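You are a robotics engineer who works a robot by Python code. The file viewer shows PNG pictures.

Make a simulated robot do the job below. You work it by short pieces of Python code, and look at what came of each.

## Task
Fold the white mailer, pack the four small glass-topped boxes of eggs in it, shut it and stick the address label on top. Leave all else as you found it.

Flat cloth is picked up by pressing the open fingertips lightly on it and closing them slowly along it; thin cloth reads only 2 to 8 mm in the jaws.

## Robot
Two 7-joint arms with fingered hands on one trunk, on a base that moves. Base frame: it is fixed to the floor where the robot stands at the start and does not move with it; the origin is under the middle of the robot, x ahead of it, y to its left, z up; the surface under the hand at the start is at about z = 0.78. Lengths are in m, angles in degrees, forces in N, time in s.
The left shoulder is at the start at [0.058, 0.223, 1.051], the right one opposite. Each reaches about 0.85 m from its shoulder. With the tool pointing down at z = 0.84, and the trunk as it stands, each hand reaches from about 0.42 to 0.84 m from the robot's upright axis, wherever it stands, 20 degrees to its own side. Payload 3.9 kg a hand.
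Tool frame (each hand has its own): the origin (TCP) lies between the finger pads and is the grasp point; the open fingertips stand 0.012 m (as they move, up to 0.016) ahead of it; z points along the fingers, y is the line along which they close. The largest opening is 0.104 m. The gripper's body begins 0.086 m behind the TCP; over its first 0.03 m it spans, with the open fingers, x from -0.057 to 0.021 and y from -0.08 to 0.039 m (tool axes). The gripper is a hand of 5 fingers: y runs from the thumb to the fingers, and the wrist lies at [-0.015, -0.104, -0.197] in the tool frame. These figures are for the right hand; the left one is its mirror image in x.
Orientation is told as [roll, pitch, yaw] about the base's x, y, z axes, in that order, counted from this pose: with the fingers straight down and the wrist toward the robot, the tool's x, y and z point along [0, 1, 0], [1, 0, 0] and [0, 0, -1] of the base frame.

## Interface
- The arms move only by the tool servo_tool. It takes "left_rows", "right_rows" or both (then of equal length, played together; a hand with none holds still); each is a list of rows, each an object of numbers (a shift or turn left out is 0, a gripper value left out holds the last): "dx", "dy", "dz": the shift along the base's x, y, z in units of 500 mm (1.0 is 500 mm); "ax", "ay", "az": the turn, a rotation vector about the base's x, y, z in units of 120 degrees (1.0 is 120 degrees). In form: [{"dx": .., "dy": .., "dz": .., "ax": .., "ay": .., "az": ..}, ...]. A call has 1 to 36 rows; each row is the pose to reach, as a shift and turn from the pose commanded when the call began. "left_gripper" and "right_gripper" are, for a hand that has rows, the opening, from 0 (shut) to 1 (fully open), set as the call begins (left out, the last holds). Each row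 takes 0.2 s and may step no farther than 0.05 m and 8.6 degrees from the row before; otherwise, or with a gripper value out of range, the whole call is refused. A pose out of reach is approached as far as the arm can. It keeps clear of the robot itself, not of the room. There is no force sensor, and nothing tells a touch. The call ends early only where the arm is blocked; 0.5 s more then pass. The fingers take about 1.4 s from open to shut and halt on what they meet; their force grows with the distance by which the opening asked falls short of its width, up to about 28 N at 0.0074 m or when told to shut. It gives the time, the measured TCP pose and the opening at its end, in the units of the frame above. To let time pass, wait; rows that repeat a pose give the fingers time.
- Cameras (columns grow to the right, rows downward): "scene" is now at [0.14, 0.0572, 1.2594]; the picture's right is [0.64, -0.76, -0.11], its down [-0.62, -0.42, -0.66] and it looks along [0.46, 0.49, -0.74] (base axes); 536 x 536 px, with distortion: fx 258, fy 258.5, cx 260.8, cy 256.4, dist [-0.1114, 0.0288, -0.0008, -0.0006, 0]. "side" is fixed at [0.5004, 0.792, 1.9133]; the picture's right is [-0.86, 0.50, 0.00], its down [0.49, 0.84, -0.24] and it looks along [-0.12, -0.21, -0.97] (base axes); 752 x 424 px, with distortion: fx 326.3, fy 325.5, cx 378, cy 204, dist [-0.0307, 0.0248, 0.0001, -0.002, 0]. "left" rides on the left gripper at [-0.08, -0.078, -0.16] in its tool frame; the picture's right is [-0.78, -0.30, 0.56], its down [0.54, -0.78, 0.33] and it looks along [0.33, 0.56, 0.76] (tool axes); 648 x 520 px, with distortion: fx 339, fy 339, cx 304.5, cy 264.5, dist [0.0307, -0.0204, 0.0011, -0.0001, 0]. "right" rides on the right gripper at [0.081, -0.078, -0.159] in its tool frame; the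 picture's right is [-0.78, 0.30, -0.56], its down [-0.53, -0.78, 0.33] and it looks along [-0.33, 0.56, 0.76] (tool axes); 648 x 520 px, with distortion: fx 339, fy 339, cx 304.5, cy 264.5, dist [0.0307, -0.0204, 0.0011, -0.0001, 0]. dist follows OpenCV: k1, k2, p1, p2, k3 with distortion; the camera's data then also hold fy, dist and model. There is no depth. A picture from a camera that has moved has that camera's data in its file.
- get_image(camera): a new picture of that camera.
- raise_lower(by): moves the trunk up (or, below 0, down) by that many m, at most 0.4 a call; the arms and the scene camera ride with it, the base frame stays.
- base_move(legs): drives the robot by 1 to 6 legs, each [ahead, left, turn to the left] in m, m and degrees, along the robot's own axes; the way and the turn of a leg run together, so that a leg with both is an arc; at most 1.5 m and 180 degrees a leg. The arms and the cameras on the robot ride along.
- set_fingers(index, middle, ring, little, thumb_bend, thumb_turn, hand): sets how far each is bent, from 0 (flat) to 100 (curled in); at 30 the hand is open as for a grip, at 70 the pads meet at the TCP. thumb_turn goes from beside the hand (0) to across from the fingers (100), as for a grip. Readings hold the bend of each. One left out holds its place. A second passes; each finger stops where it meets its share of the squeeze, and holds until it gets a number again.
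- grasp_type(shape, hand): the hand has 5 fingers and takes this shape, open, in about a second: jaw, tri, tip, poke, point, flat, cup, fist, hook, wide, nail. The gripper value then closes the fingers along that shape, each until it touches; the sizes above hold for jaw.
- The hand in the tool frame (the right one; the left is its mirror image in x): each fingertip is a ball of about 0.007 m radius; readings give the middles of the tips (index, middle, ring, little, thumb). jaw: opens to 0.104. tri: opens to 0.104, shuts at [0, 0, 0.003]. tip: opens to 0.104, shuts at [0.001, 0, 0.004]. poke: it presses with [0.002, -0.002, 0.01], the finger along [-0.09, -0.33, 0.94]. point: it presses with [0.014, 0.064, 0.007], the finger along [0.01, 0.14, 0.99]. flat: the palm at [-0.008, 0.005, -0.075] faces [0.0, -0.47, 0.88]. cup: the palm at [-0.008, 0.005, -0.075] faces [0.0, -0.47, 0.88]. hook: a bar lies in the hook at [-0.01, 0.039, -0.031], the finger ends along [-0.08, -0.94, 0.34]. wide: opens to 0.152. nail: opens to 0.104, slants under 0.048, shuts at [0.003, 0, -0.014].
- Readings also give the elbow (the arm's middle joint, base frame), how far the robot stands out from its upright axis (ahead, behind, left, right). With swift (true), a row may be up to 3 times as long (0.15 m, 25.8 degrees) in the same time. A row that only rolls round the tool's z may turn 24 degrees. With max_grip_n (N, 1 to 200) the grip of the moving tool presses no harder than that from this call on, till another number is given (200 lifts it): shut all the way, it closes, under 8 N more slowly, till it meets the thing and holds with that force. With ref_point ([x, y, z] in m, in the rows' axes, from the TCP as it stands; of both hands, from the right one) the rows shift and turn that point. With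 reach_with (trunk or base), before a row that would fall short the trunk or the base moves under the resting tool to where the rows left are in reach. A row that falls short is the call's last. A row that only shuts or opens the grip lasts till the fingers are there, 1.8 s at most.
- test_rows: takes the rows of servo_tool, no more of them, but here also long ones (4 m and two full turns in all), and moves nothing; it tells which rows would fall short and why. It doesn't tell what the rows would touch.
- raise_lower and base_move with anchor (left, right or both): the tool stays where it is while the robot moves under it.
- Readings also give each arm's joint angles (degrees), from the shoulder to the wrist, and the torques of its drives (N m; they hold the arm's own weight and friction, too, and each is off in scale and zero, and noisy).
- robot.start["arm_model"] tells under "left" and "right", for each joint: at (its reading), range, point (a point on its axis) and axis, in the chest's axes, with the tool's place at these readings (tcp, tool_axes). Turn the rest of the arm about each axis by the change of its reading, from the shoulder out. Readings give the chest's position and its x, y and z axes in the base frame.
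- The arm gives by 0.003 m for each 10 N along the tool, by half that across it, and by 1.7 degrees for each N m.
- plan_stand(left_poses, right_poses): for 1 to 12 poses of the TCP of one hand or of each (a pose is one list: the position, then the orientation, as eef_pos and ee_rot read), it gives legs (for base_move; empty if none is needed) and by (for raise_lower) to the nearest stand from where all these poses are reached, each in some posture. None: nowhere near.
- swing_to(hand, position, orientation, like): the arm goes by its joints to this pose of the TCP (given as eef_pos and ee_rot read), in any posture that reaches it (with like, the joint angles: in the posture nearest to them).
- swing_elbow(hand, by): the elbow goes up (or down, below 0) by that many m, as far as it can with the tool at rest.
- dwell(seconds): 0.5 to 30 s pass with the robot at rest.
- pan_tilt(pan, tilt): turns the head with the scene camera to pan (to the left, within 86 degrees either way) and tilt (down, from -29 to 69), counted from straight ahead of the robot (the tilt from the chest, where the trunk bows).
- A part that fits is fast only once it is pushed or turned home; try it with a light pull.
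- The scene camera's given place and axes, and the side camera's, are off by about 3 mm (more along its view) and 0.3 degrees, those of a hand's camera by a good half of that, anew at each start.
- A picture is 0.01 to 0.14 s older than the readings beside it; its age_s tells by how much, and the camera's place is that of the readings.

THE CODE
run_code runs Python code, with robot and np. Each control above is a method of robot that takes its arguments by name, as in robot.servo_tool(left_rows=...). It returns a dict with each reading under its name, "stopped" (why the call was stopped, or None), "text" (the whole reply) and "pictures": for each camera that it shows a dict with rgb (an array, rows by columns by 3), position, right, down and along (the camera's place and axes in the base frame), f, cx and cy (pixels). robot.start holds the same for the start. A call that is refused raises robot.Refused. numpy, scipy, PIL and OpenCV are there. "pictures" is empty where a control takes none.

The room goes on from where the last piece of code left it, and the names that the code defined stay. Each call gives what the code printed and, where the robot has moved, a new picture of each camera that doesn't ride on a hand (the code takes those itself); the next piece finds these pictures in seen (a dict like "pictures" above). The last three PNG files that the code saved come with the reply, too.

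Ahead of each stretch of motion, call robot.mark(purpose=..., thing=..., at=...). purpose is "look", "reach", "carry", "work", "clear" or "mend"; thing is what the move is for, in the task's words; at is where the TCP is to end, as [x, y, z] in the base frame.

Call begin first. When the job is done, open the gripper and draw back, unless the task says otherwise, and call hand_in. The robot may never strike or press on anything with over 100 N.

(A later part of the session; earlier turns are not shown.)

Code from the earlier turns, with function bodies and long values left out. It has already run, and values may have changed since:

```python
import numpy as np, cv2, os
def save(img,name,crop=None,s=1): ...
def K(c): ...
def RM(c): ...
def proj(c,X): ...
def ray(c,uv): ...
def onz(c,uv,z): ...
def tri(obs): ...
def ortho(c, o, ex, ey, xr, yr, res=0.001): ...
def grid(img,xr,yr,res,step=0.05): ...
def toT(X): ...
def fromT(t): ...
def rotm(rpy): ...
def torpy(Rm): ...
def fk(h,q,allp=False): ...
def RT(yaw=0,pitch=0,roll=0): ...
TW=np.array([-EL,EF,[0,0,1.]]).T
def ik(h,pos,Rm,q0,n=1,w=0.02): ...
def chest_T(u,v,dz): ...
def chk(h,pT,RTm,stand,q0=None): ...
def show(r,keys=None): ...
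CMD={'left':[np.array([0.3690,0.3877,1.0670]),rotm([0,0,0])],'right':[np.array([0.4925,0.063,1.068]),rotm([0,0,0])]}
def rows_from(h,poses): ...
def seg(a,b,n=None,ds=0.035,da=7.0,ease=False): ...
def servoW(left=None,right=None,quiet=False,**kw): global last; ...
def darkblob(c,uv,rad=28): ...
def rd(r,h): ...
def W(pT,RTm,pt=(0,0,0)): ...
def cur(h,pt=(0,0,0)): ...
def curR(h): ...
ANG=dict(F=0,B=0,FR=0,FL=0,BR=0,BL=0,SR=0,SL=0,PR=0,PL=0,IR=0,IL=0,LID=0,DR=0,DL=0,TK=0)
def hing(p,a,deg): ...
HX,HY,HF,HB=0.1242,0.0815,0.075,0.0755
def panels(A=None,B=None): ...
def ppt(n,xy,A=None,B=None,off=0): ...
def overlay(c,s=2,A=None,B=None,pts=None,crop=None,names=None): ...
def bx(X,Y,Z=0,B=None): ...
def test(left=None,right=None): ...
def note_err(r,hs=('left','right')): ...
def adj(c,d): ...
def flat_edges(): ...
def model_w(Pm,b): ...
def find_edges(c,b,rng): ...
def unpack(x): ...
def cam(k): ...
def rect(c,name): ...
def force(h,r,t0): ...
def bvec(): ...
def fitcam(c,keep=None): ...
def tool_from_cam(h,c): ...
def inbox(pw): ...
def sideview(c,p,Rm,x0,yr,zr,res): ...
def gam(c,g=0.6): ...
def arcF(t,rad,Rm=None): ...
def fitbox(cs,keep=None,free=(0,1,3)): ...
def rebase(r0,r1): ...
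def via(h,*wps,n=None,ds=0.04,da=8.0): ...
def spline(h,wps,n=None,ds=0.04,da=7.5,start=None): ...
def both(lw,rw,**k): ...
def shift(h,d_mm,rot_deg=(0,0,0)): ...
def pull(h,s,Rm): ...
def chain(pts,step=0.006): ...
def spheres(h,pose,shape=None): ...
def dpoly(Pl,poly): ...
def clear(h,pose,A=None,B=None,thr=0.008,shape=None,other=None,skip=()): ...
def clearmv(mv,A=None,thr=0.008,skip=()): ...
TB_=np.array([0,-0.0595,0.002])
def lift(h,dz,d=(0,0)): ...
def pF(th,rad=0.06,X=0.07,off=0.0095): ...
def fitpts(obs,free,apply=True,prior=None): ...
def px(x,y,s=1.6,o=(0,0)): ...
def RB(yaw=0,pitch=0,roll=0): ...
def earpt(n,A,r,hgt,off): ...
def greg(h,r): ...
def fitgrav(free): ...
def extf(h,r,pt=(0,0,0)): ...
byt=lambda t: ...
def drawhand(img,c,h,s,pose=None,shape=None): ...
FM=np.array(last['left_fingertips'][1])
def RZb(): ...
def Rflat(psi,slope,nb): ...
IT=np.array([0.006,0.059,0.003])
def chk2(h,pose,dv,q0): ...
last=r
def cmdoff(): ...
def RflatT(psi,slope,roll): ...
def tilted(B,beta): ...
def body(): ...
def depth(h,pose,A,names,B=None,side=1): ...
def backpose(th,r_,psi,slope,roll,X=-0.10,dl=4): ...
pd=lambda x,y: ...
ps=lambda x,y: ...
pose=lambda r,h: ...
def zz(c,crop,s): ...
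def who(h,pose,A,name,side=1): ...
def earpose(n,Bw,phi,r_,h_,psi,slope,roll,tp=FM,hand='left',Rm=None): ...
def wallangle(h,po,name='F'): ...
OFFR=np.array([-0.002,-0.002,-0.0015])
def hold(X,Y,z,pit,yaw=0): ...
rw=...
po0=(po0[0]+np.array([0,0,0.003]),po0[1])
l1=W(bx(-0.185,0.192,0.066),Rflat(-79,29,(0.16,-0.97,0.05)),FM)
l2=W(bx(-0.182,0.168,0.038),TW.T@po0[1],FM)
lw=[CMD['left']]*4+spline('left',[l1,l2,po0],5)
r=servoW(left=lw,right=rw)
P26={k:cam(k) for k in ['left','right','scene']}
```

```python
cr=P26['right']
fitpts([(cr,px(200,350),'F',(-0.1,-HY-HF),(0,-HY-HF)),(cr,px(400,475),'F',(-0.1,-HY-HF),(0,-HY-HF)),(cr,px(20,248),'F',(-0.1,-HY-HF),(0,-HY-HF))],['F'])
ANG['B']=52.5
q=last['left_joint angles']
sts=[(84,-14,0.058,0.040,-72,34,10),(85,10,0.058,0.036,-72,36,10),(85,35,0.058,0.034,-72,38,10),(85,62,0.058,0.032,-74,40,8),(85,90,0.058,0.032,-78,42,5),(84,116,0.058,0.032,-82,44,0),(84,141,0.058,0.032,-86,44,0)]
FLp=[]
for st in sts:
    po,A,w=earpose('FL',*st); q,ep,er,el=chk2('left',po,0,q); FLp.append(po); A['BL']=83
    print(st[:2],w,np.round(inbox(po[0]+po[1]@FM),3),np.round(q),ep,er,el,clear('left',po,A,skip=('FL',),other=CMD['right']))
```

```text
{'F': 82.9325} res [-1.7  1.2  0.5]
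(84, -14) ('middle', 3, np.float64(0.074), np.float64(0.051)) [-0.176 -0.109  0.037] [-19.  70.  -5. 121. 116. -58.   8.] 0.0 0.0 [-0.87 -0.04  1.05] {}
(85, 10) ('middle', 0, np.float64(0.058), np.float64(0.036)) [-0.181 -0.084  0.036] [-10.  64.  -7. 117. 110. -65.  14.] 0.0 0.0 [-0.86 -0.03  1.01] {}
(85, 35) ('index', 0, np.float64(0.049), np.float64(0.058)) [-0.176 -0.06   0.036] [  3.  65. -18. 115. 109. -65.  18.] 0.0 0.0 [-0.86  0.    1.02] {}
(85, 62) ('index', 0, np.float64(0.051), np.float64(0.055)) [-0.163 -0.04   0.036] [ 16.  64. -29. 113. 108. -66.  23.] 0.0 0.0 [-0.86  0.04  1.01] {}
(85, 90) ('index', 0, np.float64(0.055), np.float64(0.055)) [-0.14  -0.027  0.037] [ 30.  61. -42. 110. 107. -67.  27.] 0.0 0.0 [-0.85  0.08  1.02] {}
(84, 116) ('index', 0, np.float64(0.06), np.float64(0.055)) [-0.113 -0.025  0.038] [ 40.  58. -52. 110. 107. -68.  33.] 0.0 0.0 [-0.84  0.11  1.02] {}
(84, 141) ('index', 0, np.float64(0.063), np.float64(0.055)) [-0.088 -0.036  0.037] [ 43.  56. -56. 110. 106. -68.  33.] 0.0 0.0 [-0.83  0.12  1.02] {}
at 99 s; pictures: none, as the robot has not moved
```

```python
def RH(psi,s,rho,h='left'):
    "handshake family, box frame: tool z heading psi, sloping down by s; rho>0 lifts the fingers' side"
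    p,s_,r_=np.radians([psi,s,rho]); z=np.array([-np.sin(p)*np.cos(s_),np.cos(p)*np.cos(s_),-np.sin(s_)])
    y0=np.array([-np.cos(p),-np.sin(p),0])*(1 if h=='left' else -1); up=np.cross(y0,z)*(-1 if h=='left' else 1)
    if up[2]<0: up=-up
    y=y0*np.cos(r_)+up*np.sin(r_)
    return RZb()@np.array([np.cross(y,z),y,z]).T
AA=dict(ANG,BL=83,FL=83)
q0=chk2('left',FLp[3],0,last['left_joint angles'])[0]
print('jaw thumb'); q=q0
for th,Y,psi,s,rho in [(-8,-0.066,3,0,0),(20,-0.066,3,0,0),(50,-0.064,0,5,0),(75,-0.05,-15,10,0),(88,-0.03,-40,15,0),(88,0.02,-70,15,0),(88,0.05,-90,15,0)]:
    A=dict(AA,SL=max(th,0)); p=ppt('SL',(-0.19,Y),dict(AA,SL=th),off=-0.0105); po=W(p,RH(psi,s,rho),TB_)
    q,ep,er,el=chk2('left',po,0,q); print(th,np.round(q),ep,er,el,clear('left',po,A,shape='jaw',other=CMD['right']))
print('flat index'); q=q0; FI=np.array([-0.0113,0.0954,-0.0234])
for th,Y,psi,s in [(-8,-0.068,-42,0),(20,-0.068,-42,3),(50,-0.06,-45,10),(75,-0.04,-55,20),(90,-0.02,-65,25)]:
    ps_=np.radians(psi); A=dict(AA,SL=max(th,0)); p=ppt('SL',(-0.19,Y),dict(AA,SL=th),off=-0.0095); po=W(p,Rflat(psi,s,(np.cos(ps_),np.sin(ps_),0)),FI)
    q,ep,er,el=chk2('left',po,0,q); print(th,np.round(q),ep,er,el,clear('left',po,A,other=CMD['right']))
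```

```text
jaw thumb
-8 [-18.  13. -30.  98.  84.  70.  18.] 0.0 0.0 [-0.63 -0.11  0.85] {'thumb-SL': 7}
20 [-20.  14. -29. 105.  86.  70.  12.] 0.0 0.0 [-0.64 -0.12  0.86] {'thumb-SL': 0, 'thumb-PL': 3, 'thumb-IL': 6}
50 [-21.  16. -31. 115.  94.  68.  -2.] 0.0 0.0 [-0.64 -0.12  0.86] {'thumb-SL': 0, 'thumb-PL': 3, 'thumb-IL': 7}
75 [-18.  24. -31. 122. 109.  58. -14.] 0.0 0.0 [-0.69 -0.1   0.87] {'thumb-SL': 1, 'thumb-PL': 6}
88 [  8.  52. -53. 122. 132.  52.  -7.] 0.0 0.0 [-0.82  0.01  0.95] {'thumb-FL': -3, 'thumb-SL': 0, 'thumb-PL': 6}
88 [ 35.  57. -68. 101. 106.  13.  33.] 0.0 0.0 [-0.83  0.1   1.  ] {'thumb-BL': 4, 'thumb-SL': 0, 'thumb-PL': 6}
88 [ 24.  30. -22.  80. 107. -43.   4.] 0.0 0.0 [-0.73  0.11  0.9 ] {'thumb-BL': -4, 'thumb-SL': 0, 'thumb-PL': 6}
flat index
-8 [-22.  14.  12.  90. 117. -71. -23.] 0.0 0.0 [-0.65 -0.13  0.86] {'middle-table': 5}
20 [-26.  15.  13. 101. 113. -67. -13.] 0.0 0.0 [-0.66 -0.15  0.87] {'index-SL': 0, 'index-PL': 4, 'index-IL': 6, 'middle-table': 6}
50 [-27.  21.  12. 113. 105. -63.   3.] 0.0 0.0 [-0.69 -0.15  0.88] {'index-SL': -1, 'index-PL': 6, 'thumb-IL': 6}
75 [-17.  37.   3. 116. 101. -61.  20.] 0.0 0.0 [-0.76 -0.08  0.91] {'index-SL': -1, 'index-PL': 6, 'middle-SL': 7}
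90 [ -1.  47. -10. 111. 105. -64.  23.] 0.0 0.0 [-0.8  -0.01  0.93] {'index-FL': -8, 'index-SL': -1, 'index-PL': 6, 'middle-FL': -5, 'middle-SL': 2}
at 99 s; pictures: none, as the robot has not moved
```

```python
sts=[(53,8,0.052,0.054,-80,30,-25),(56,35,0.052,0.042,-76,32,-18),(57,60,0.052,0.030,-72,34,-10),(57,90,0.056,0.022,-66,36,-5),(56,116,0.058,0.018,-62,36,0),(55,135,0.058,0.016,-59,36,0),(54,146,0.058,0.015,-58,36,0)]
BLp=[earpose('BL',*s)[0] for s in sts]
rel=[earpose('BL',*s)[0] for s in [(54,122,0.058,0.016,-61,36,0),(54,96,0.058,0.018,-65,36,0),(54,70,0.060,0.020,-68,36,0)]]
ps_=np.radians(-72); Rm=Rflat(-72,34,(np.cos(ps_),np.sin(ps_),-0.1))
via=[W(bx(-0.205,0.015,0.048),Rm,FM),W(bx(-0.228,-0.055,0.046),Rm,FM),W(bx(-0.222,-0.110,0.04),Rm,FM)]
end=(FLp[0][0]+TW@np.array([-0.004,-0.004,0]),FLp[0][1])
lw=spline('left',BLp,10)+rel+spline('left',via+[end],6,start=rel[-1])
for p in lw: print(np.round(inbox(p[0]+p[1]@FM),3),clear('left',p,dict(ANG,BL=83),thr=0.006,skip=('BL',),other=CMD['right']))
```

```text
[-0.175  0.127  0.036] {}
[-0.179  0.11   0.039] {}
[-0.177  0.092  0.042] {}
[-0.171  0.075  0.043] {}
[-0.16   0.062  0.045] {}
[-0.146  0.051  0.048] {}
[-0.13   0.045  0.049] {}
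[-0.111  0.045  0.047] {}
[-0.094  0.048  0.043] {}
[-0.08   0.058  0.036] {}
[-0.1    0.047  0.045] {}
[-0.131  0.044  0.049] {}
[-0.163  0.054  0.045] {}
[-0.194  0.035  0.046] {}
[-0.209  0.005  0.048] {}
[-0.221 -0.034  0.047] {}
[-0.231 -0.074  0.045] {}
[-0.222 -0.11   0.04 ] {}
[-0.18  -0.113  0.037] {}
at 99 s; pictures: none, as the robot has not moved
```

```python
robot.mark(purpose='work',thing='white mailer: fold the back-left ear in',at=[float(x) for x in lw[12][0]])
r=servoW(left=lw)
print(extf('left',r,FM),extf('right',r,IT))
ANG['BL']=83
P27={k:cam(k) for k in ['left','right','scene']}
save(overlay(gam(P27['left']),1.6),'a.png');save(overlay(gam(P27['right']),1.6),'b.png');save(overlay(gam(P27['scene']),4,crop=(120,120,420,350)),'c.png')
```

```text
left err [-1.7392  0.0175  0.8233] rot [ 0.1698 -0.3121  0.0781] w 0.0961 q [-15.4, 81.8, -16.4, 121.0, 128.0, -46.6, -2.2]
[-1.7 -0.4  0.3] [ 1.3  0.9 14.8]
at 103 s; pictures: scene, side, a.png, b.png, c.png
```

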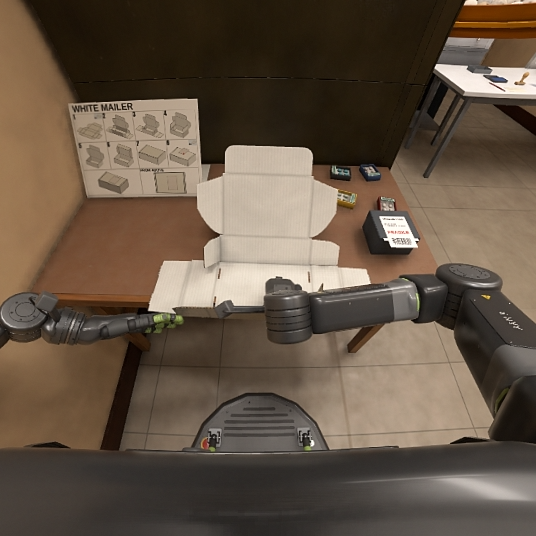

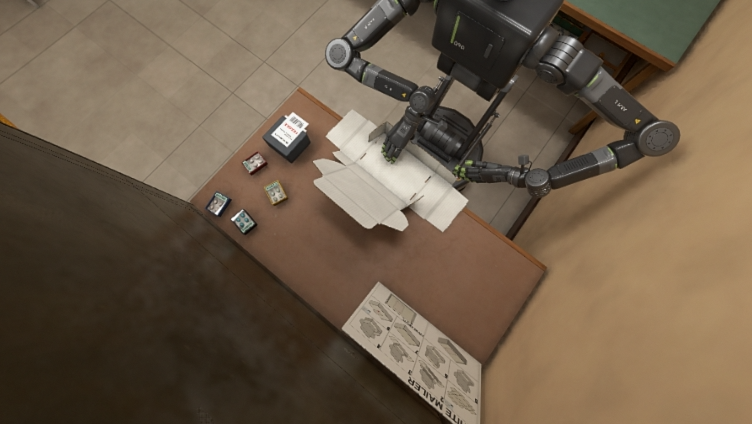

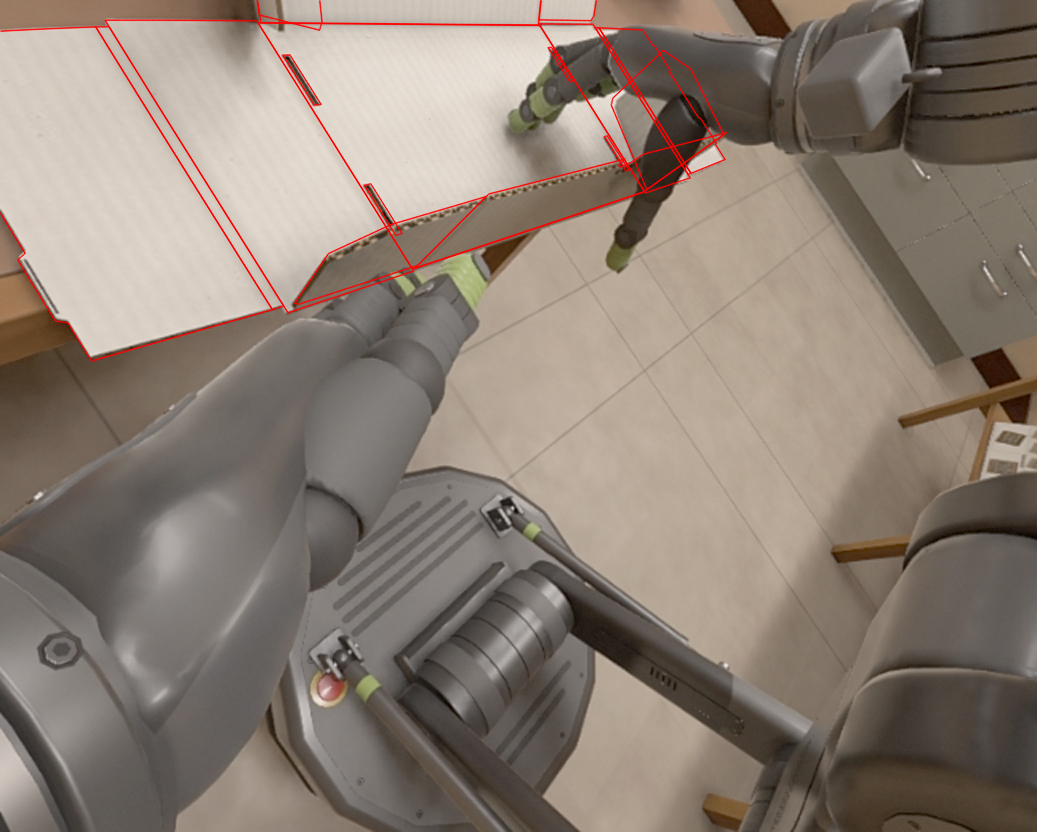

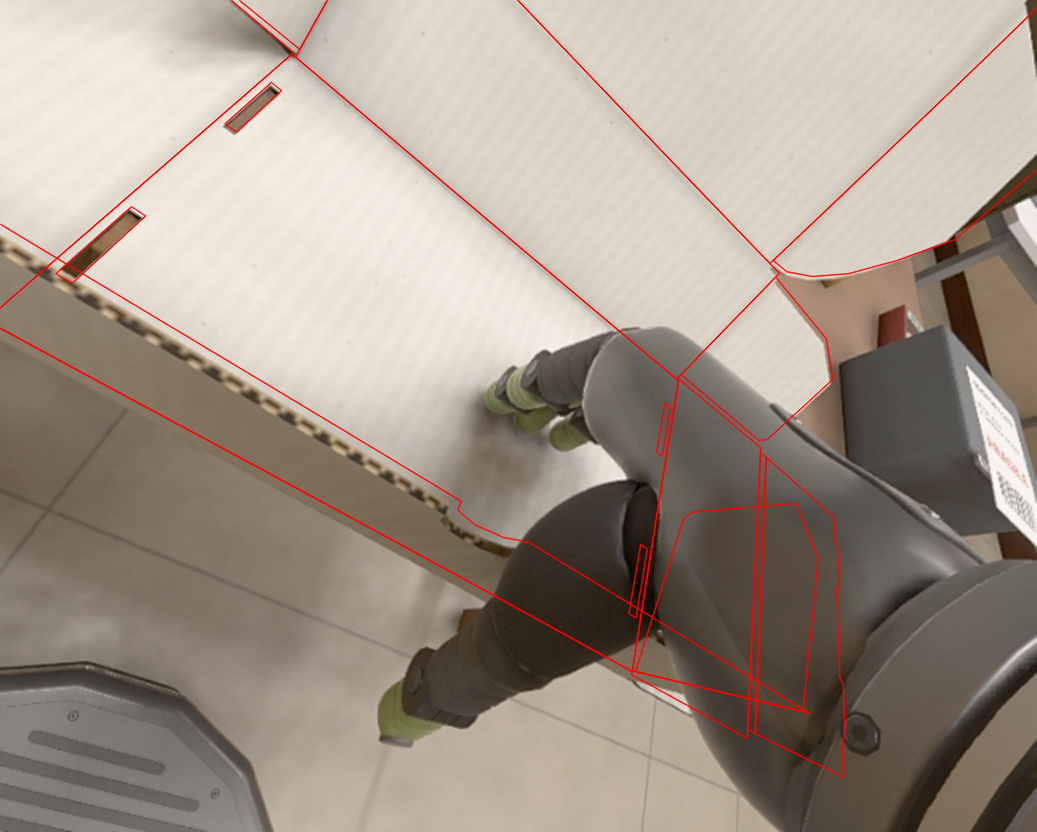

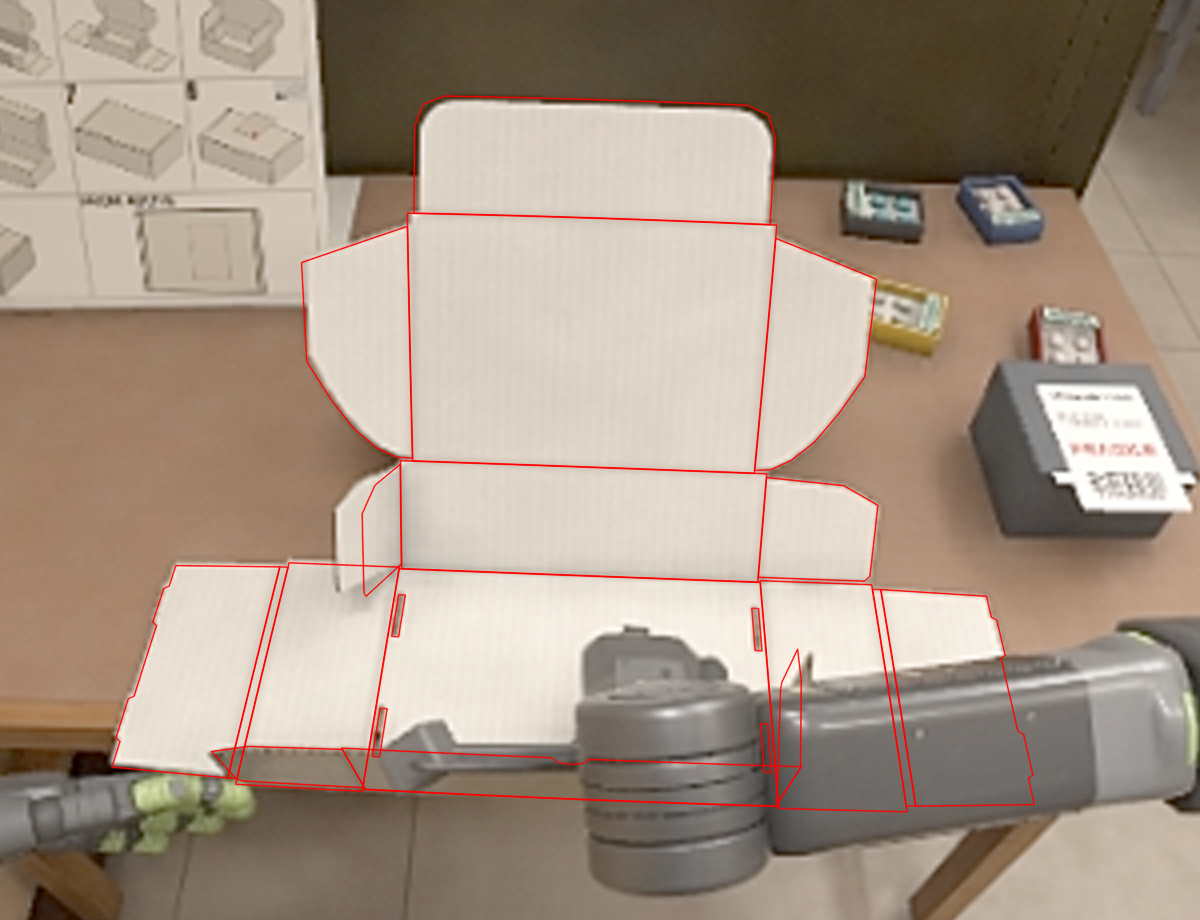

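```python
ANG.update(BL=65,B=50.5,LID=5,F=82)
img=overlay(gam(P27['left']),4,pts=[(u,0.348,z) for u in np.arange(-0.70,-0.55,0.01) for z in (0.7792,0.75)],crop=(0,100,200,280))
save(img,'a.png')
sts=[(83,10,0.058,0.036,-72,36,10),(83,35,0.058,0.034,-72,38,10),(83,62,0.058,0.030,-74,40,8),(83,90,0.058,0.028,-78,42,5),(82,116,0.058,0.028,-82,44,0),(82,133,0.058,0.028,-85,44,0),(82,145,0.058,0.028,-86,44,0)]
FLp=[earpose('FL',*s)[0] for s in sts]
rel=[earpose('FL',*s)[0] for s in [(82,120,0.058,0.027,-82,43,0),(82,95,0.058,0.026,-77,40,0),(82,68,0.060,0.025,-72,36,0)]]
def fl(X,Y,Z,psi,s,pt=FI,roll=0):
    ps_=np.radians(psi); return W(bx(X,Y,Z),Rflat(psi,s,np.array([np.cos(ps_),np.sin(ps_),0])*np.cos(np.radians(roll))-np.array([0,0,1])*np.sin(np.radians(roll))),pt)
via=[fl(-0.200,-0.075,0.058,-64,28),fl(-0.218,-0.118,0.035,-55,18),fl(-0.215,-0.118,-0.012,-46,5),fl(-0.202,-0.092,-0.020,-42,0),fl(-0.19,-0.069,-0.019,-42,0)]
lw=spline('left',FLp,10)+rel+spline('left',via,9,start=rel[-1])
q=last['left_joint angles']
for i,p in enumerate(lw):
    q,ep,er,el=chk2('left',p,0,q)
    print(np.round(inbox(p[0]+p[1]@FI),3),clear('left',p,dict(ANG,FL=70),thr=0.007,skip=('FL',) if i<13 else (),other=CMD['right']),el,ep)
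```

```text
[-0.176 -0.101  0.061] {} [-0.86 -0.04  1.01] 0.0
[-0.174 -0.086  0.06 ] {} [-0.86 -0.02  1.02] 0.0
[-0.171 -0.07   0.061] {} [-0.86 -0.    1.02] 0.0
[-0.164 -0.056  0.06 ] {} [-0.86  0.02  1.01] 0.0
[-0.154 -0.044  0.059] {} [-0.86  0.04  1.01] 0.0
[-0.141 -0.034  0.059] {} [-0.85  0.06  1.02] 0.0
[-0.125 -0.028  0.059] {} [-0.85  0.08  1.02] 0.0
[-0.108 -0.027  0.06 ] {} [-0.84  0.1   1.02] 0.0
[-0.091 -0.033  0.059] {} [-0.84  0.11  1.02] 0.0
[-0.076 -0.042  0.058] {} [-0.83  0.12  1.02] 0.0
[-0.1   -0.029  0.059] {} [-0.84  0.1   1.01] 0.0
[-0.127 -0.028  0.058] {} [-0.84  0.07  1.  ] 0.0
[-0.154 -0.037  0.056] {} [-0.85  0.02  0.99] 0.0
[-0.182 -0.057  0.059] {} [-0.84 -0.03  0.98] 0.0
[-0.201 -0.076  0.058] {} [-0.82 -0.08  0.96] 0.0
[-0.212 -0.099  0.051] {} [-0.78 -0.12  0.94] 0.0
[-0.217 -0.117  0.039] {} [-0.74 -0.15  0.92] 0.0
[-0.218 -0.119  0.023] {} [-0.72 -0.16  0.91] 0.0
[-0.217 -0.119  0.003] {} [-0.69 -0.17  0.9 ] 0.0
[-0.215 -0.118 -0.012] {} [-0.67 -0.16  0.89] 0.0
[-0.204 -0.096 -0.02 ] {} [-0.65 -0.15  0.87] 0.0
[-0.19  -0.069 -0.019] {'middle-table': 6} [-0.65 -0.13  0.86] 0.0
at 103 s; pictures: a.png
```

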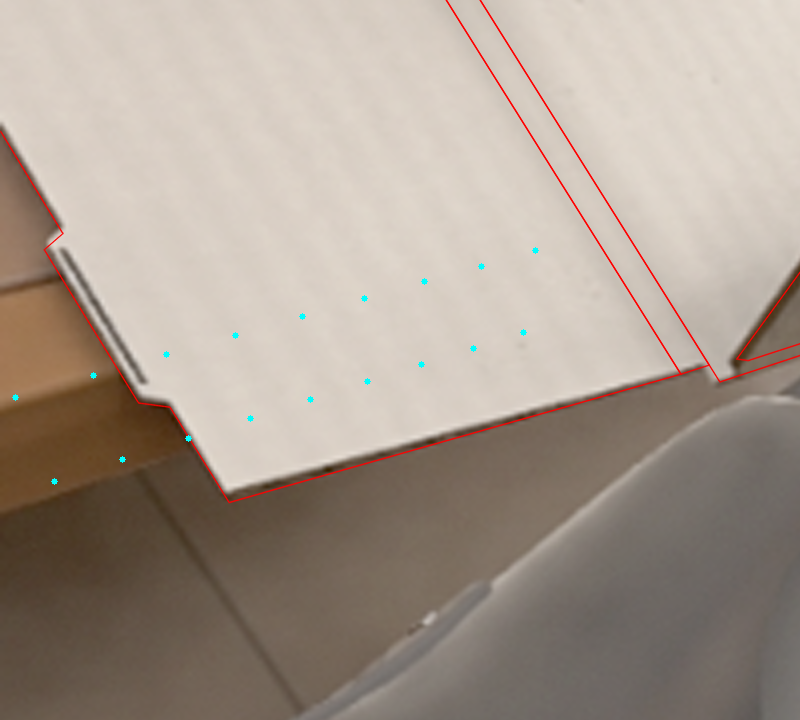

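```python
lw=[(p[0]-np.array([0,0,0.003 if i<14 else 0]),p[1]) for i,p in enumerate(lw)]
clearmv(dict(left=lw),A=dict(ANG,FL=70),thr=0.005,skip=('FL',))
robot.mark(purpose='work',thing='white mailer: fold the front-left ear in, then reach under the left side wall',at=[float(x) for x in lw[-1][0]])
r=servoW(left=lw)
print(extf('left',r,FM),extf('right',r,IT),r['left_elbow'])
ANG['FL']=80
P28={k:cam(k) for k in ['left','right','scene']}
save(overlay(gam(P28['left']),1.6),'a.png');save(overlay(gam(P28['right']),1.6),'b.png');save(overlay(gam(P28['scene']),4,crop=(120,120,420,350)),'c.png')
```

```text
13 left {'little-IL': 4}
left err [-0.29    0.3662 -3.7   ] rot [ 0.      0.     -0.1333] w 0.0003 q [-22.7, 32.9, -8.7, 90.1, 142.2, -55.2, -37.2]
[-0.1 -0.3 -0.7] [ 1.2  0.8 15.8] [-0.3801, 0.6479, 0.9027]
at 110 s; pictures: scene, side, a.png, b.png, c.png
```

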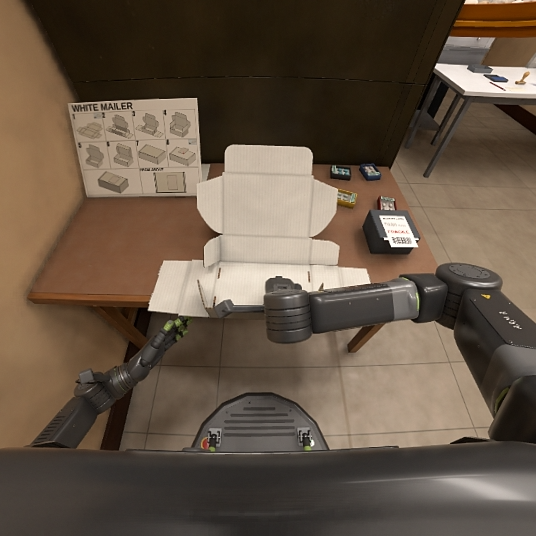

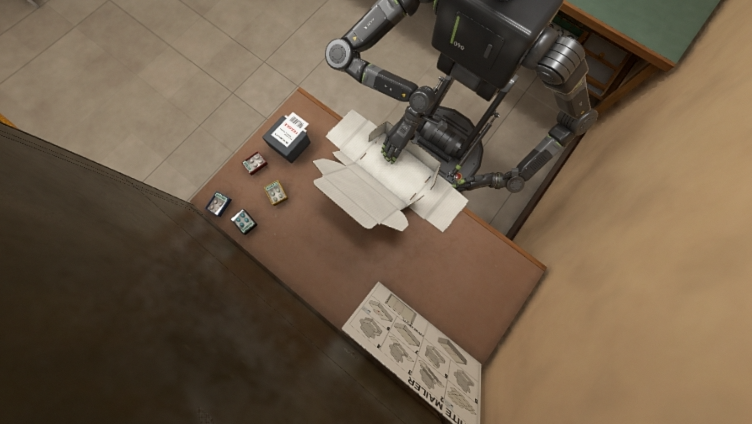

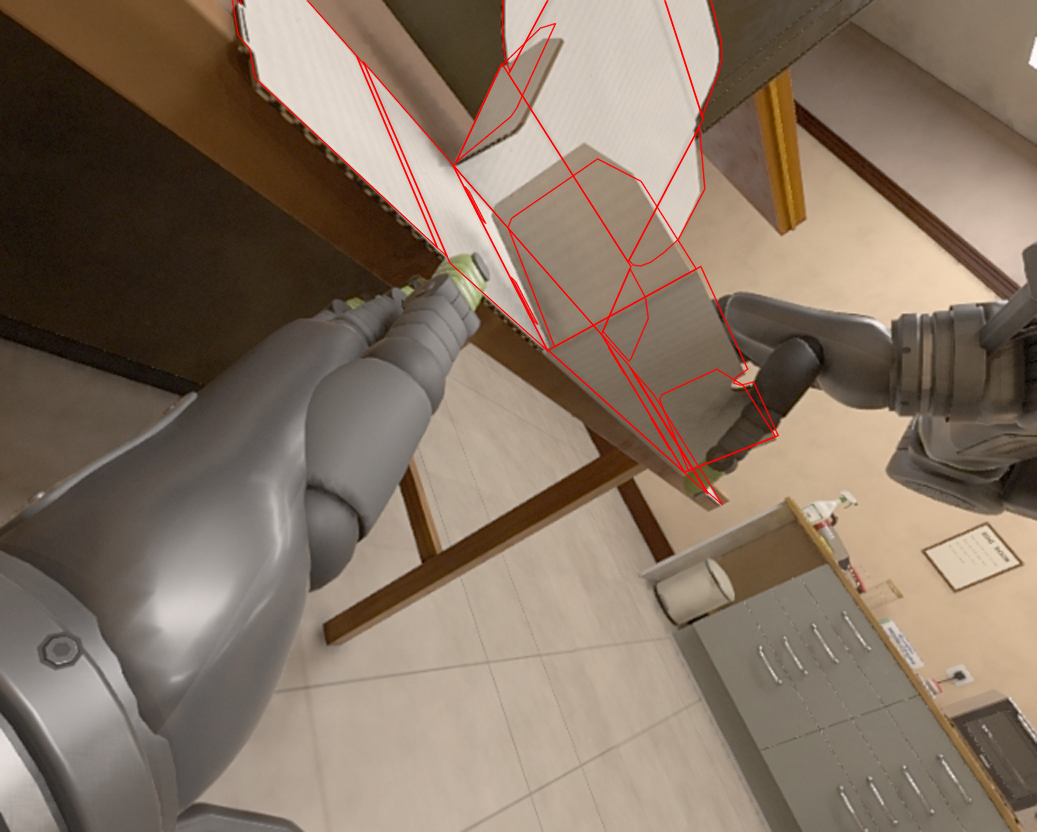

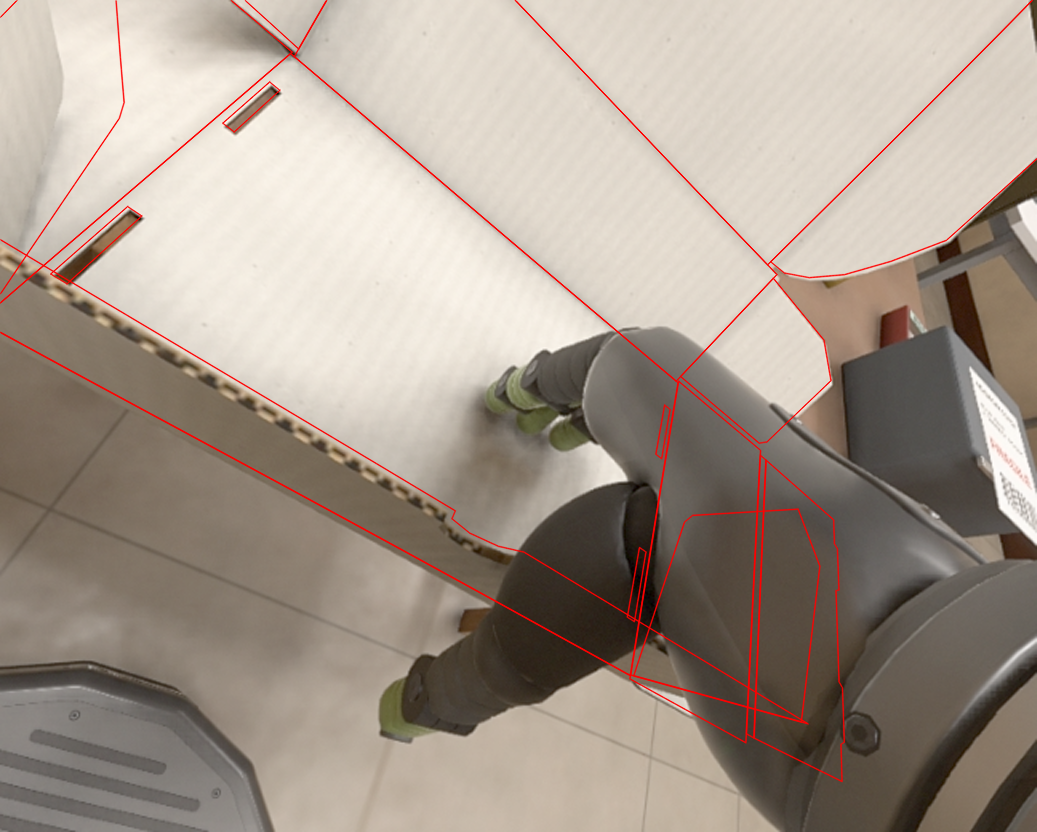

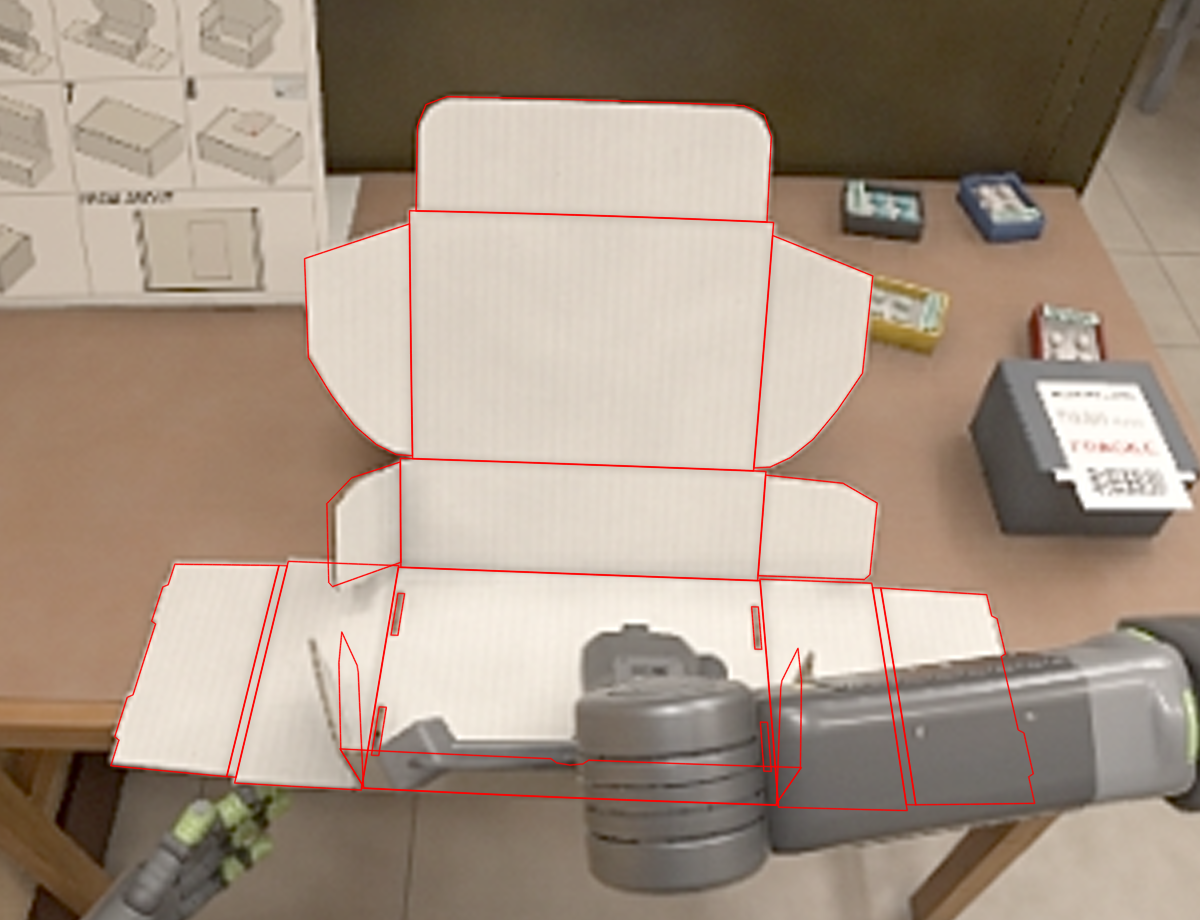

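```python
print(last['text'])
save(gam(P28['scene']),'a.png',crop=(120,280,240,380),s=8)
save(np.hstack([gam(P27['left'])['rgb'][130:300,170:340],gam(P28['left'])['rgb'][130:300,170:340]]),'b.png',s=3.5)
```

```text
t: 108.7
left_eef_pos: [0.0231, 0.5637, 0.7474]
left_ee_rot: [-90.0, 0.0, 18.0]
left_grip_width: 0.0003
left_shape: flat
left_bend: [0.0, 0.0, 0.0, 0.0, 70.0, 0.0]
left_fingertips: [[-0.0124, 0.0946, -0.0226], [0.0105, 0.1059, -0.0199], [0.0324, 0.0972, -0.0236], [0.0549, 0.0747, -0.0358], [-0.0399, 0.0574, -0.0471]]
left_joint angles: [-22.7, 32.9, -8.7, 90.1, 142.2, -55.2, -37.2]
left_joint torques: [0.44, 6.9, 3.24, 5.72, 0.73, -0.75, -0.15]
left_elbow: [-0.3801, 0.6479, 0.9027]
right_eef_pos: [0.1799, 0.4146, 0.7958]
right_ee_rot: [0.0, 1.8, 19.4]
right_grip_width: 0.0949
right_shape: jaw
right_bend: [30.0, 30.0, 30.0, 30.0, 35.0, 97.0]
right_fingertips: [[0.006, 0.0587, 0.0031], [-0.0111, 0.0591, 0.0032], [-0.0284, 0.0606, 0.0004], [-0.0435, 0.057, -0.019], [0.0001, -0.0596, 0.0009]]
right_joint angles: [60.1, 25.0, -92.6, 123.5, 21.3, -98.9, 97.8]
right_joint torques: [8.91, 0.79, 2.0, 0.97, 1.77, 0.46, -0.11]
right_elbow: [0.2365, 0.0994, 0.9933]
left joints allow a turn about the tool's z of: [80.0, -210.0]
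trunk travel left (down, up): [-0.275, 0.116]
robot x, y, heading: [-0.1545, 0.3055, 22.4]
stands out: [0.428, 0.382, 0.468, 0.402]
chest position: [-0.1721, 0.3031, 1.16]
chest axes: [[0.9233, 0.3809, -0.0489], [-0.3814, 0.9244, -0.0009], [0.0448, 0.0195, 0.9988]]
head pan, tilt: [-0.1, 50.0]
at 110 s; pictures: a.png, b.png
```

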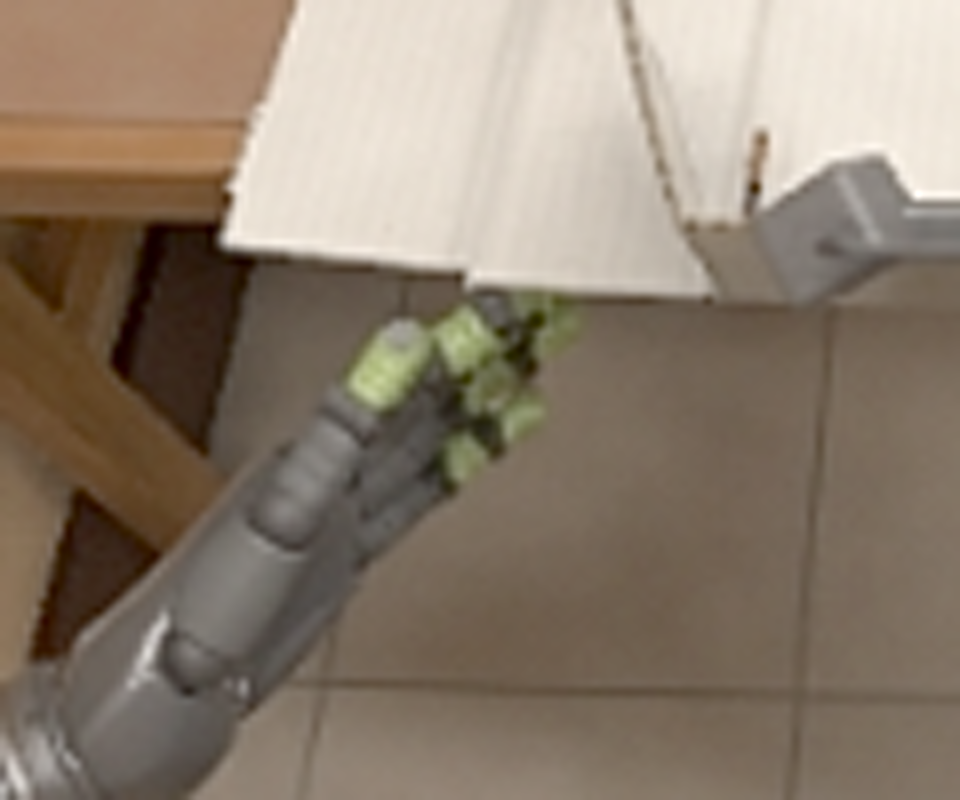

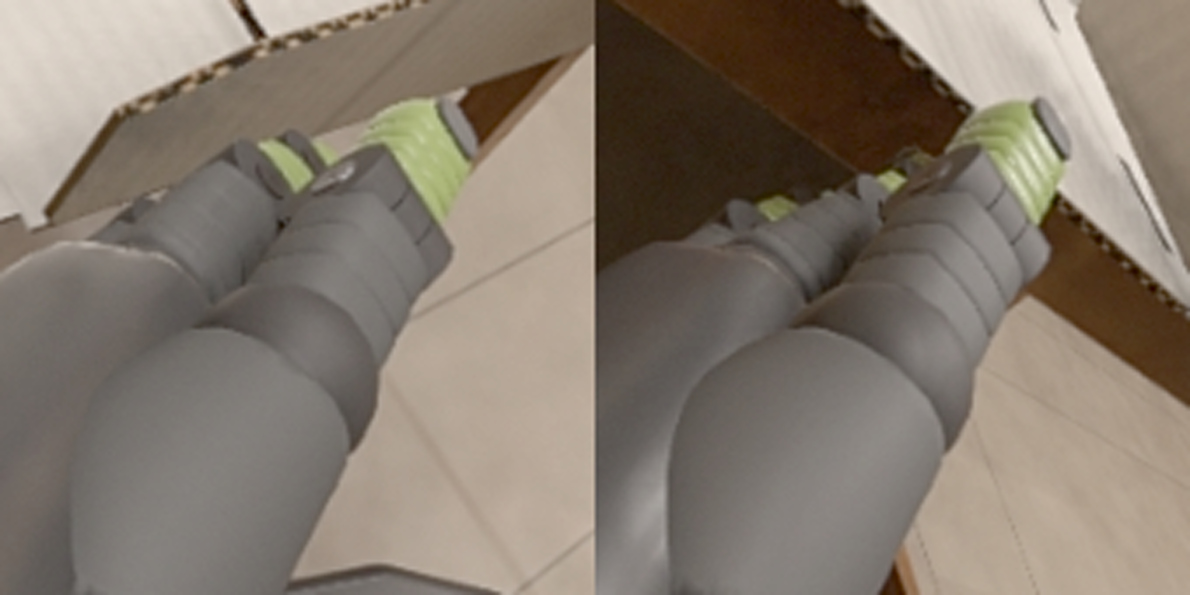

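```python
g=robot.get_image(camera='left'); print(g['text'][:900])
c=gam(P28['scene']); img=drawhand(cv2.resize(c['rgb'],None,fx=8,fy=8,interpolation=cv2.INTER_CUBIC),c,'left',8,pose(last,'left'))
save(img[280*8:380*8,120*8:240*8],'a.png')
c=gam(P28['left']); img=drawhand(cv2.resize(c['rgb'],None,fx=4,fy=4,interpolation=cv2.INTER_CUBIC),c,'left',4,pose(last,'left'))
save(img[130*4:300*4,170*4:340*4],'b.png')
c=gam(cam('side')); save(c,'c.png',crop=(420,150,540,220),s=9)
```

```text
taken
at 113 s; pictures: a.png, b.png, c.png
```

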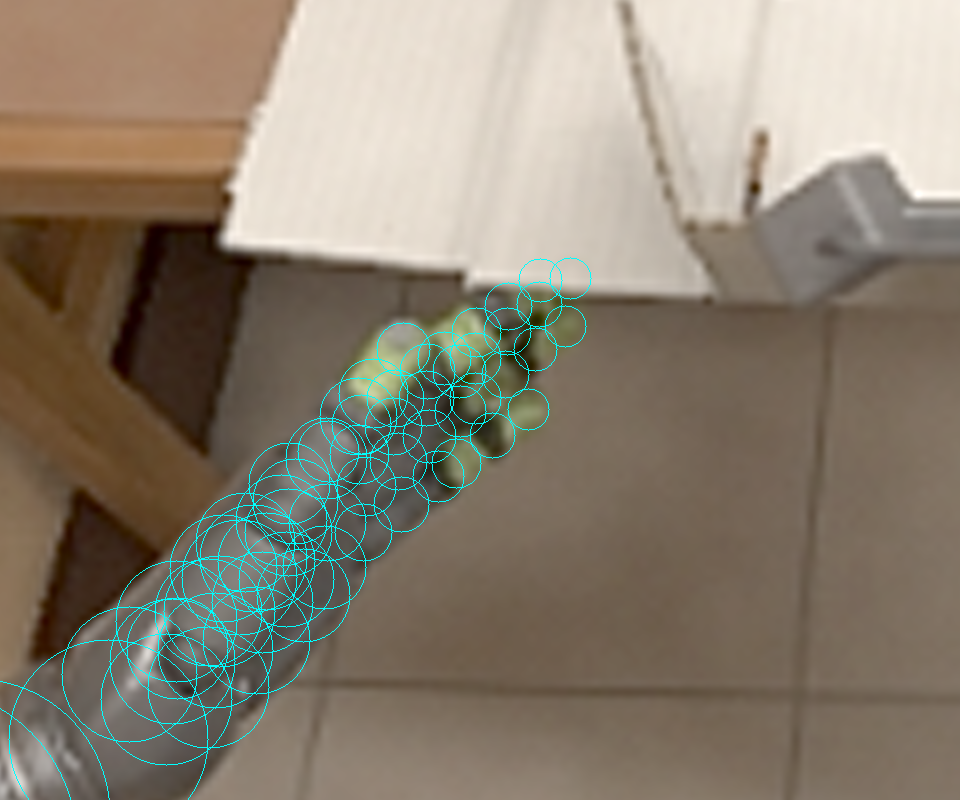

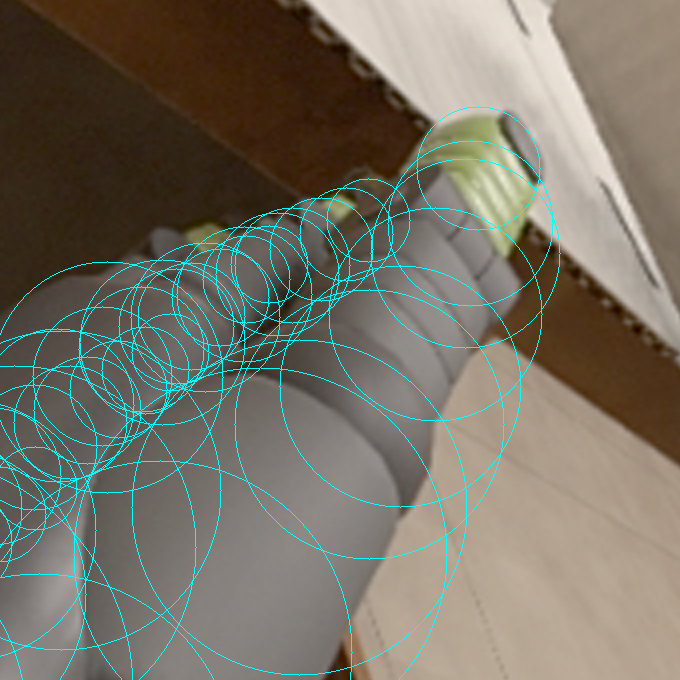

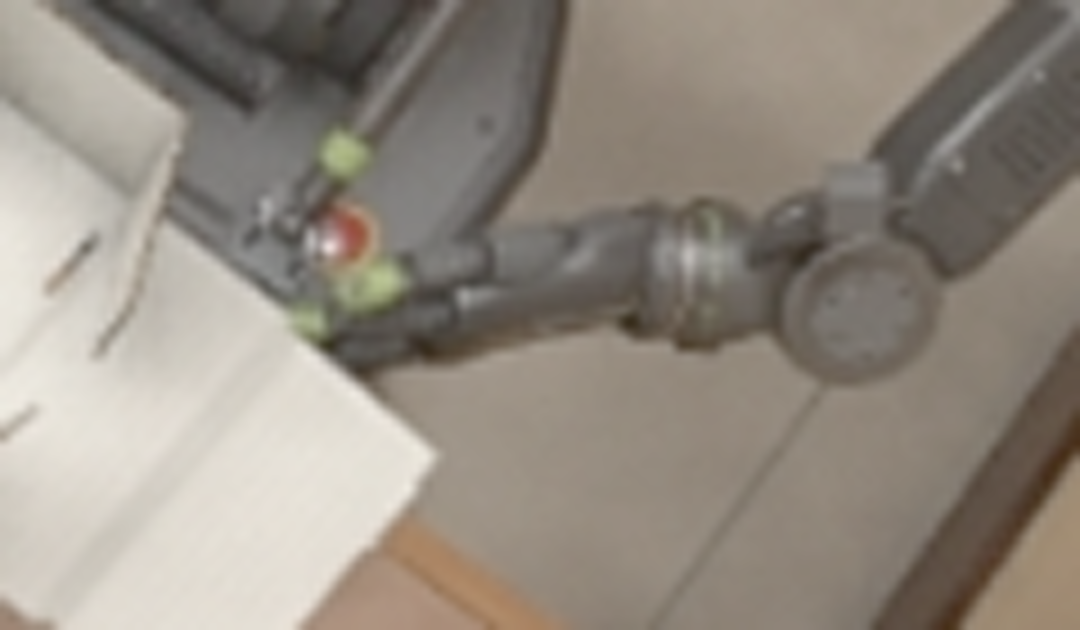

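```python
ANG.update(FL=63,BL=70,FR=77,F=81)
def liftpose(th,Y,psi,s,r_=0.066,side='L',hand='left'):
    ps_=np.radians(psi); p=ppt('SL',(-HX-r_,Y),dict(ANG,SL=th),off=-0.0095)
    return W(p,Rflat(psi,s,(np.cos(ps_),np.sin(ps_),0)),FI)
S1=[(3,-0.069,-42,0),(13,-0.069,-42,0),(24,-0.068,-43,2),(35,-0.066,-44,5),(46,-0.062,-46,9)]
S2=[(58,-0.055,-49,13),(70,-0.047,-52,17),(81,-0.04,-55,20),(90,-0.035,-57,22)]
q=last['left_joint angles']
for s in S1+S2:
    po=liftpose(*s); q,ep,er,el=chk2('left',po,0,q)
    print(s[0],np.round(inbox(po[0]+po[1]@FI),3),np.round(q),clear('left',po,dict(ANG,SL=s[0],FL=95,BL=90),other=CMD['right']))
```

```text
3 [-0.191 -0.069 -0.006] [-23.  14.  13.  93. 116. -71. -20.] {'index-SL': 1, 'index-PL': 2, 'index-IL': 4, 'middle-table': 6}
13 [-0.191 -0.069  0.006] [-24.  14.  13.  96. 116. -70. -18.] {'index-SL': 0, 'index-PL': 4, 'index-IL': 6, 'middle-table': 6}
24 [-0.188 -0.068  0.018] [-25.  16.  13. 100. 114. -69. -13.] {'index-SL': 0, 'index-PL': 4, 'index-IL': 7, 'middle-table': 6}
35 [-0.184 -0.066  0.03 ] [-26.  18.  13. 105. 111. -67.  -7.] {'index-SL': 0, 'index-PL': 5, 'index-IL': 8, 'middle-table': 8}
46 [-0.177 -0.062  0.041] [-26.  21.  13. 110. 107. -65.   1.] {'index-SL': -1, 'index-PL': 6, 'thumb-IL': 8}
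58 [-0.167 -0.055  0.051] [-24.  26.  10. 114. 104. -64.   9.] {'index-SL': -1, 'index-PL': 6, 'thumb-IL': 1}
70 [-0.156 -0.047  0.059] [-21.  32.   7. 116. 101. -62.  16.] {'index-SL': -1, 'index-PL': 6, 'thumb-IL': 6}
81 [-0.144 -0.04   0.064] [-16.  37.   2. 117. 101. -60.  21.] {'index-SL': -1, 'index-PL': 6, 'middle-SL': 4}
90 [-0.134 -0.035  0.066] [-13.  41.  -3. 118. 100. -59.  25.] {'index-FL': 5, 'index-SL': -1, 'index-PL': 6, 'middle-FL': 7, 'middle-SL': 1}
at 113 s; pictures: none, as the robot has not moved
```

```python
lw=[liftpose(*s) for s in S1]; lw=spline('left',lw,7)
robot.mark(purpose='work',thing='white mailer: raise the left side wall',at=[float(x) for x in liftpose(*S2[-1])[0]])
r=servoW(left=lw)
print(extf('left',r,FI),extf('right',r,IT),r['left_fingertips'][0],r['right_bend'])
ANG['SL']=44
P29={k:cam(k) for k in ['left','right','scene']}
save(overlay(gam(P29['left']),1.6),'a.png');save(overlay(gam(P29['right']),1.6),'b.png');save(overlay(gam(P29['scene']),4,crop=(120,120,420,350)),'c.png')
```

```text
left err [-0.855   1.1026 -0.7786] rot [-0.1804 -0.0554  0.2251] w 0.0963 q [-26.6, 48.4, -9.2, 110.6, 138.6, -39.0, -19.6]
[-0.2 -0.  -2.9] [ 0.7  1.6 15.6] [-0.0124, 0.099, -0.0315] [30.0, 29.0, 30.0, 30.0, 35.0, 97.0]
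at 116 s; pictures: scene, side, a.png, b.png, c.png
```

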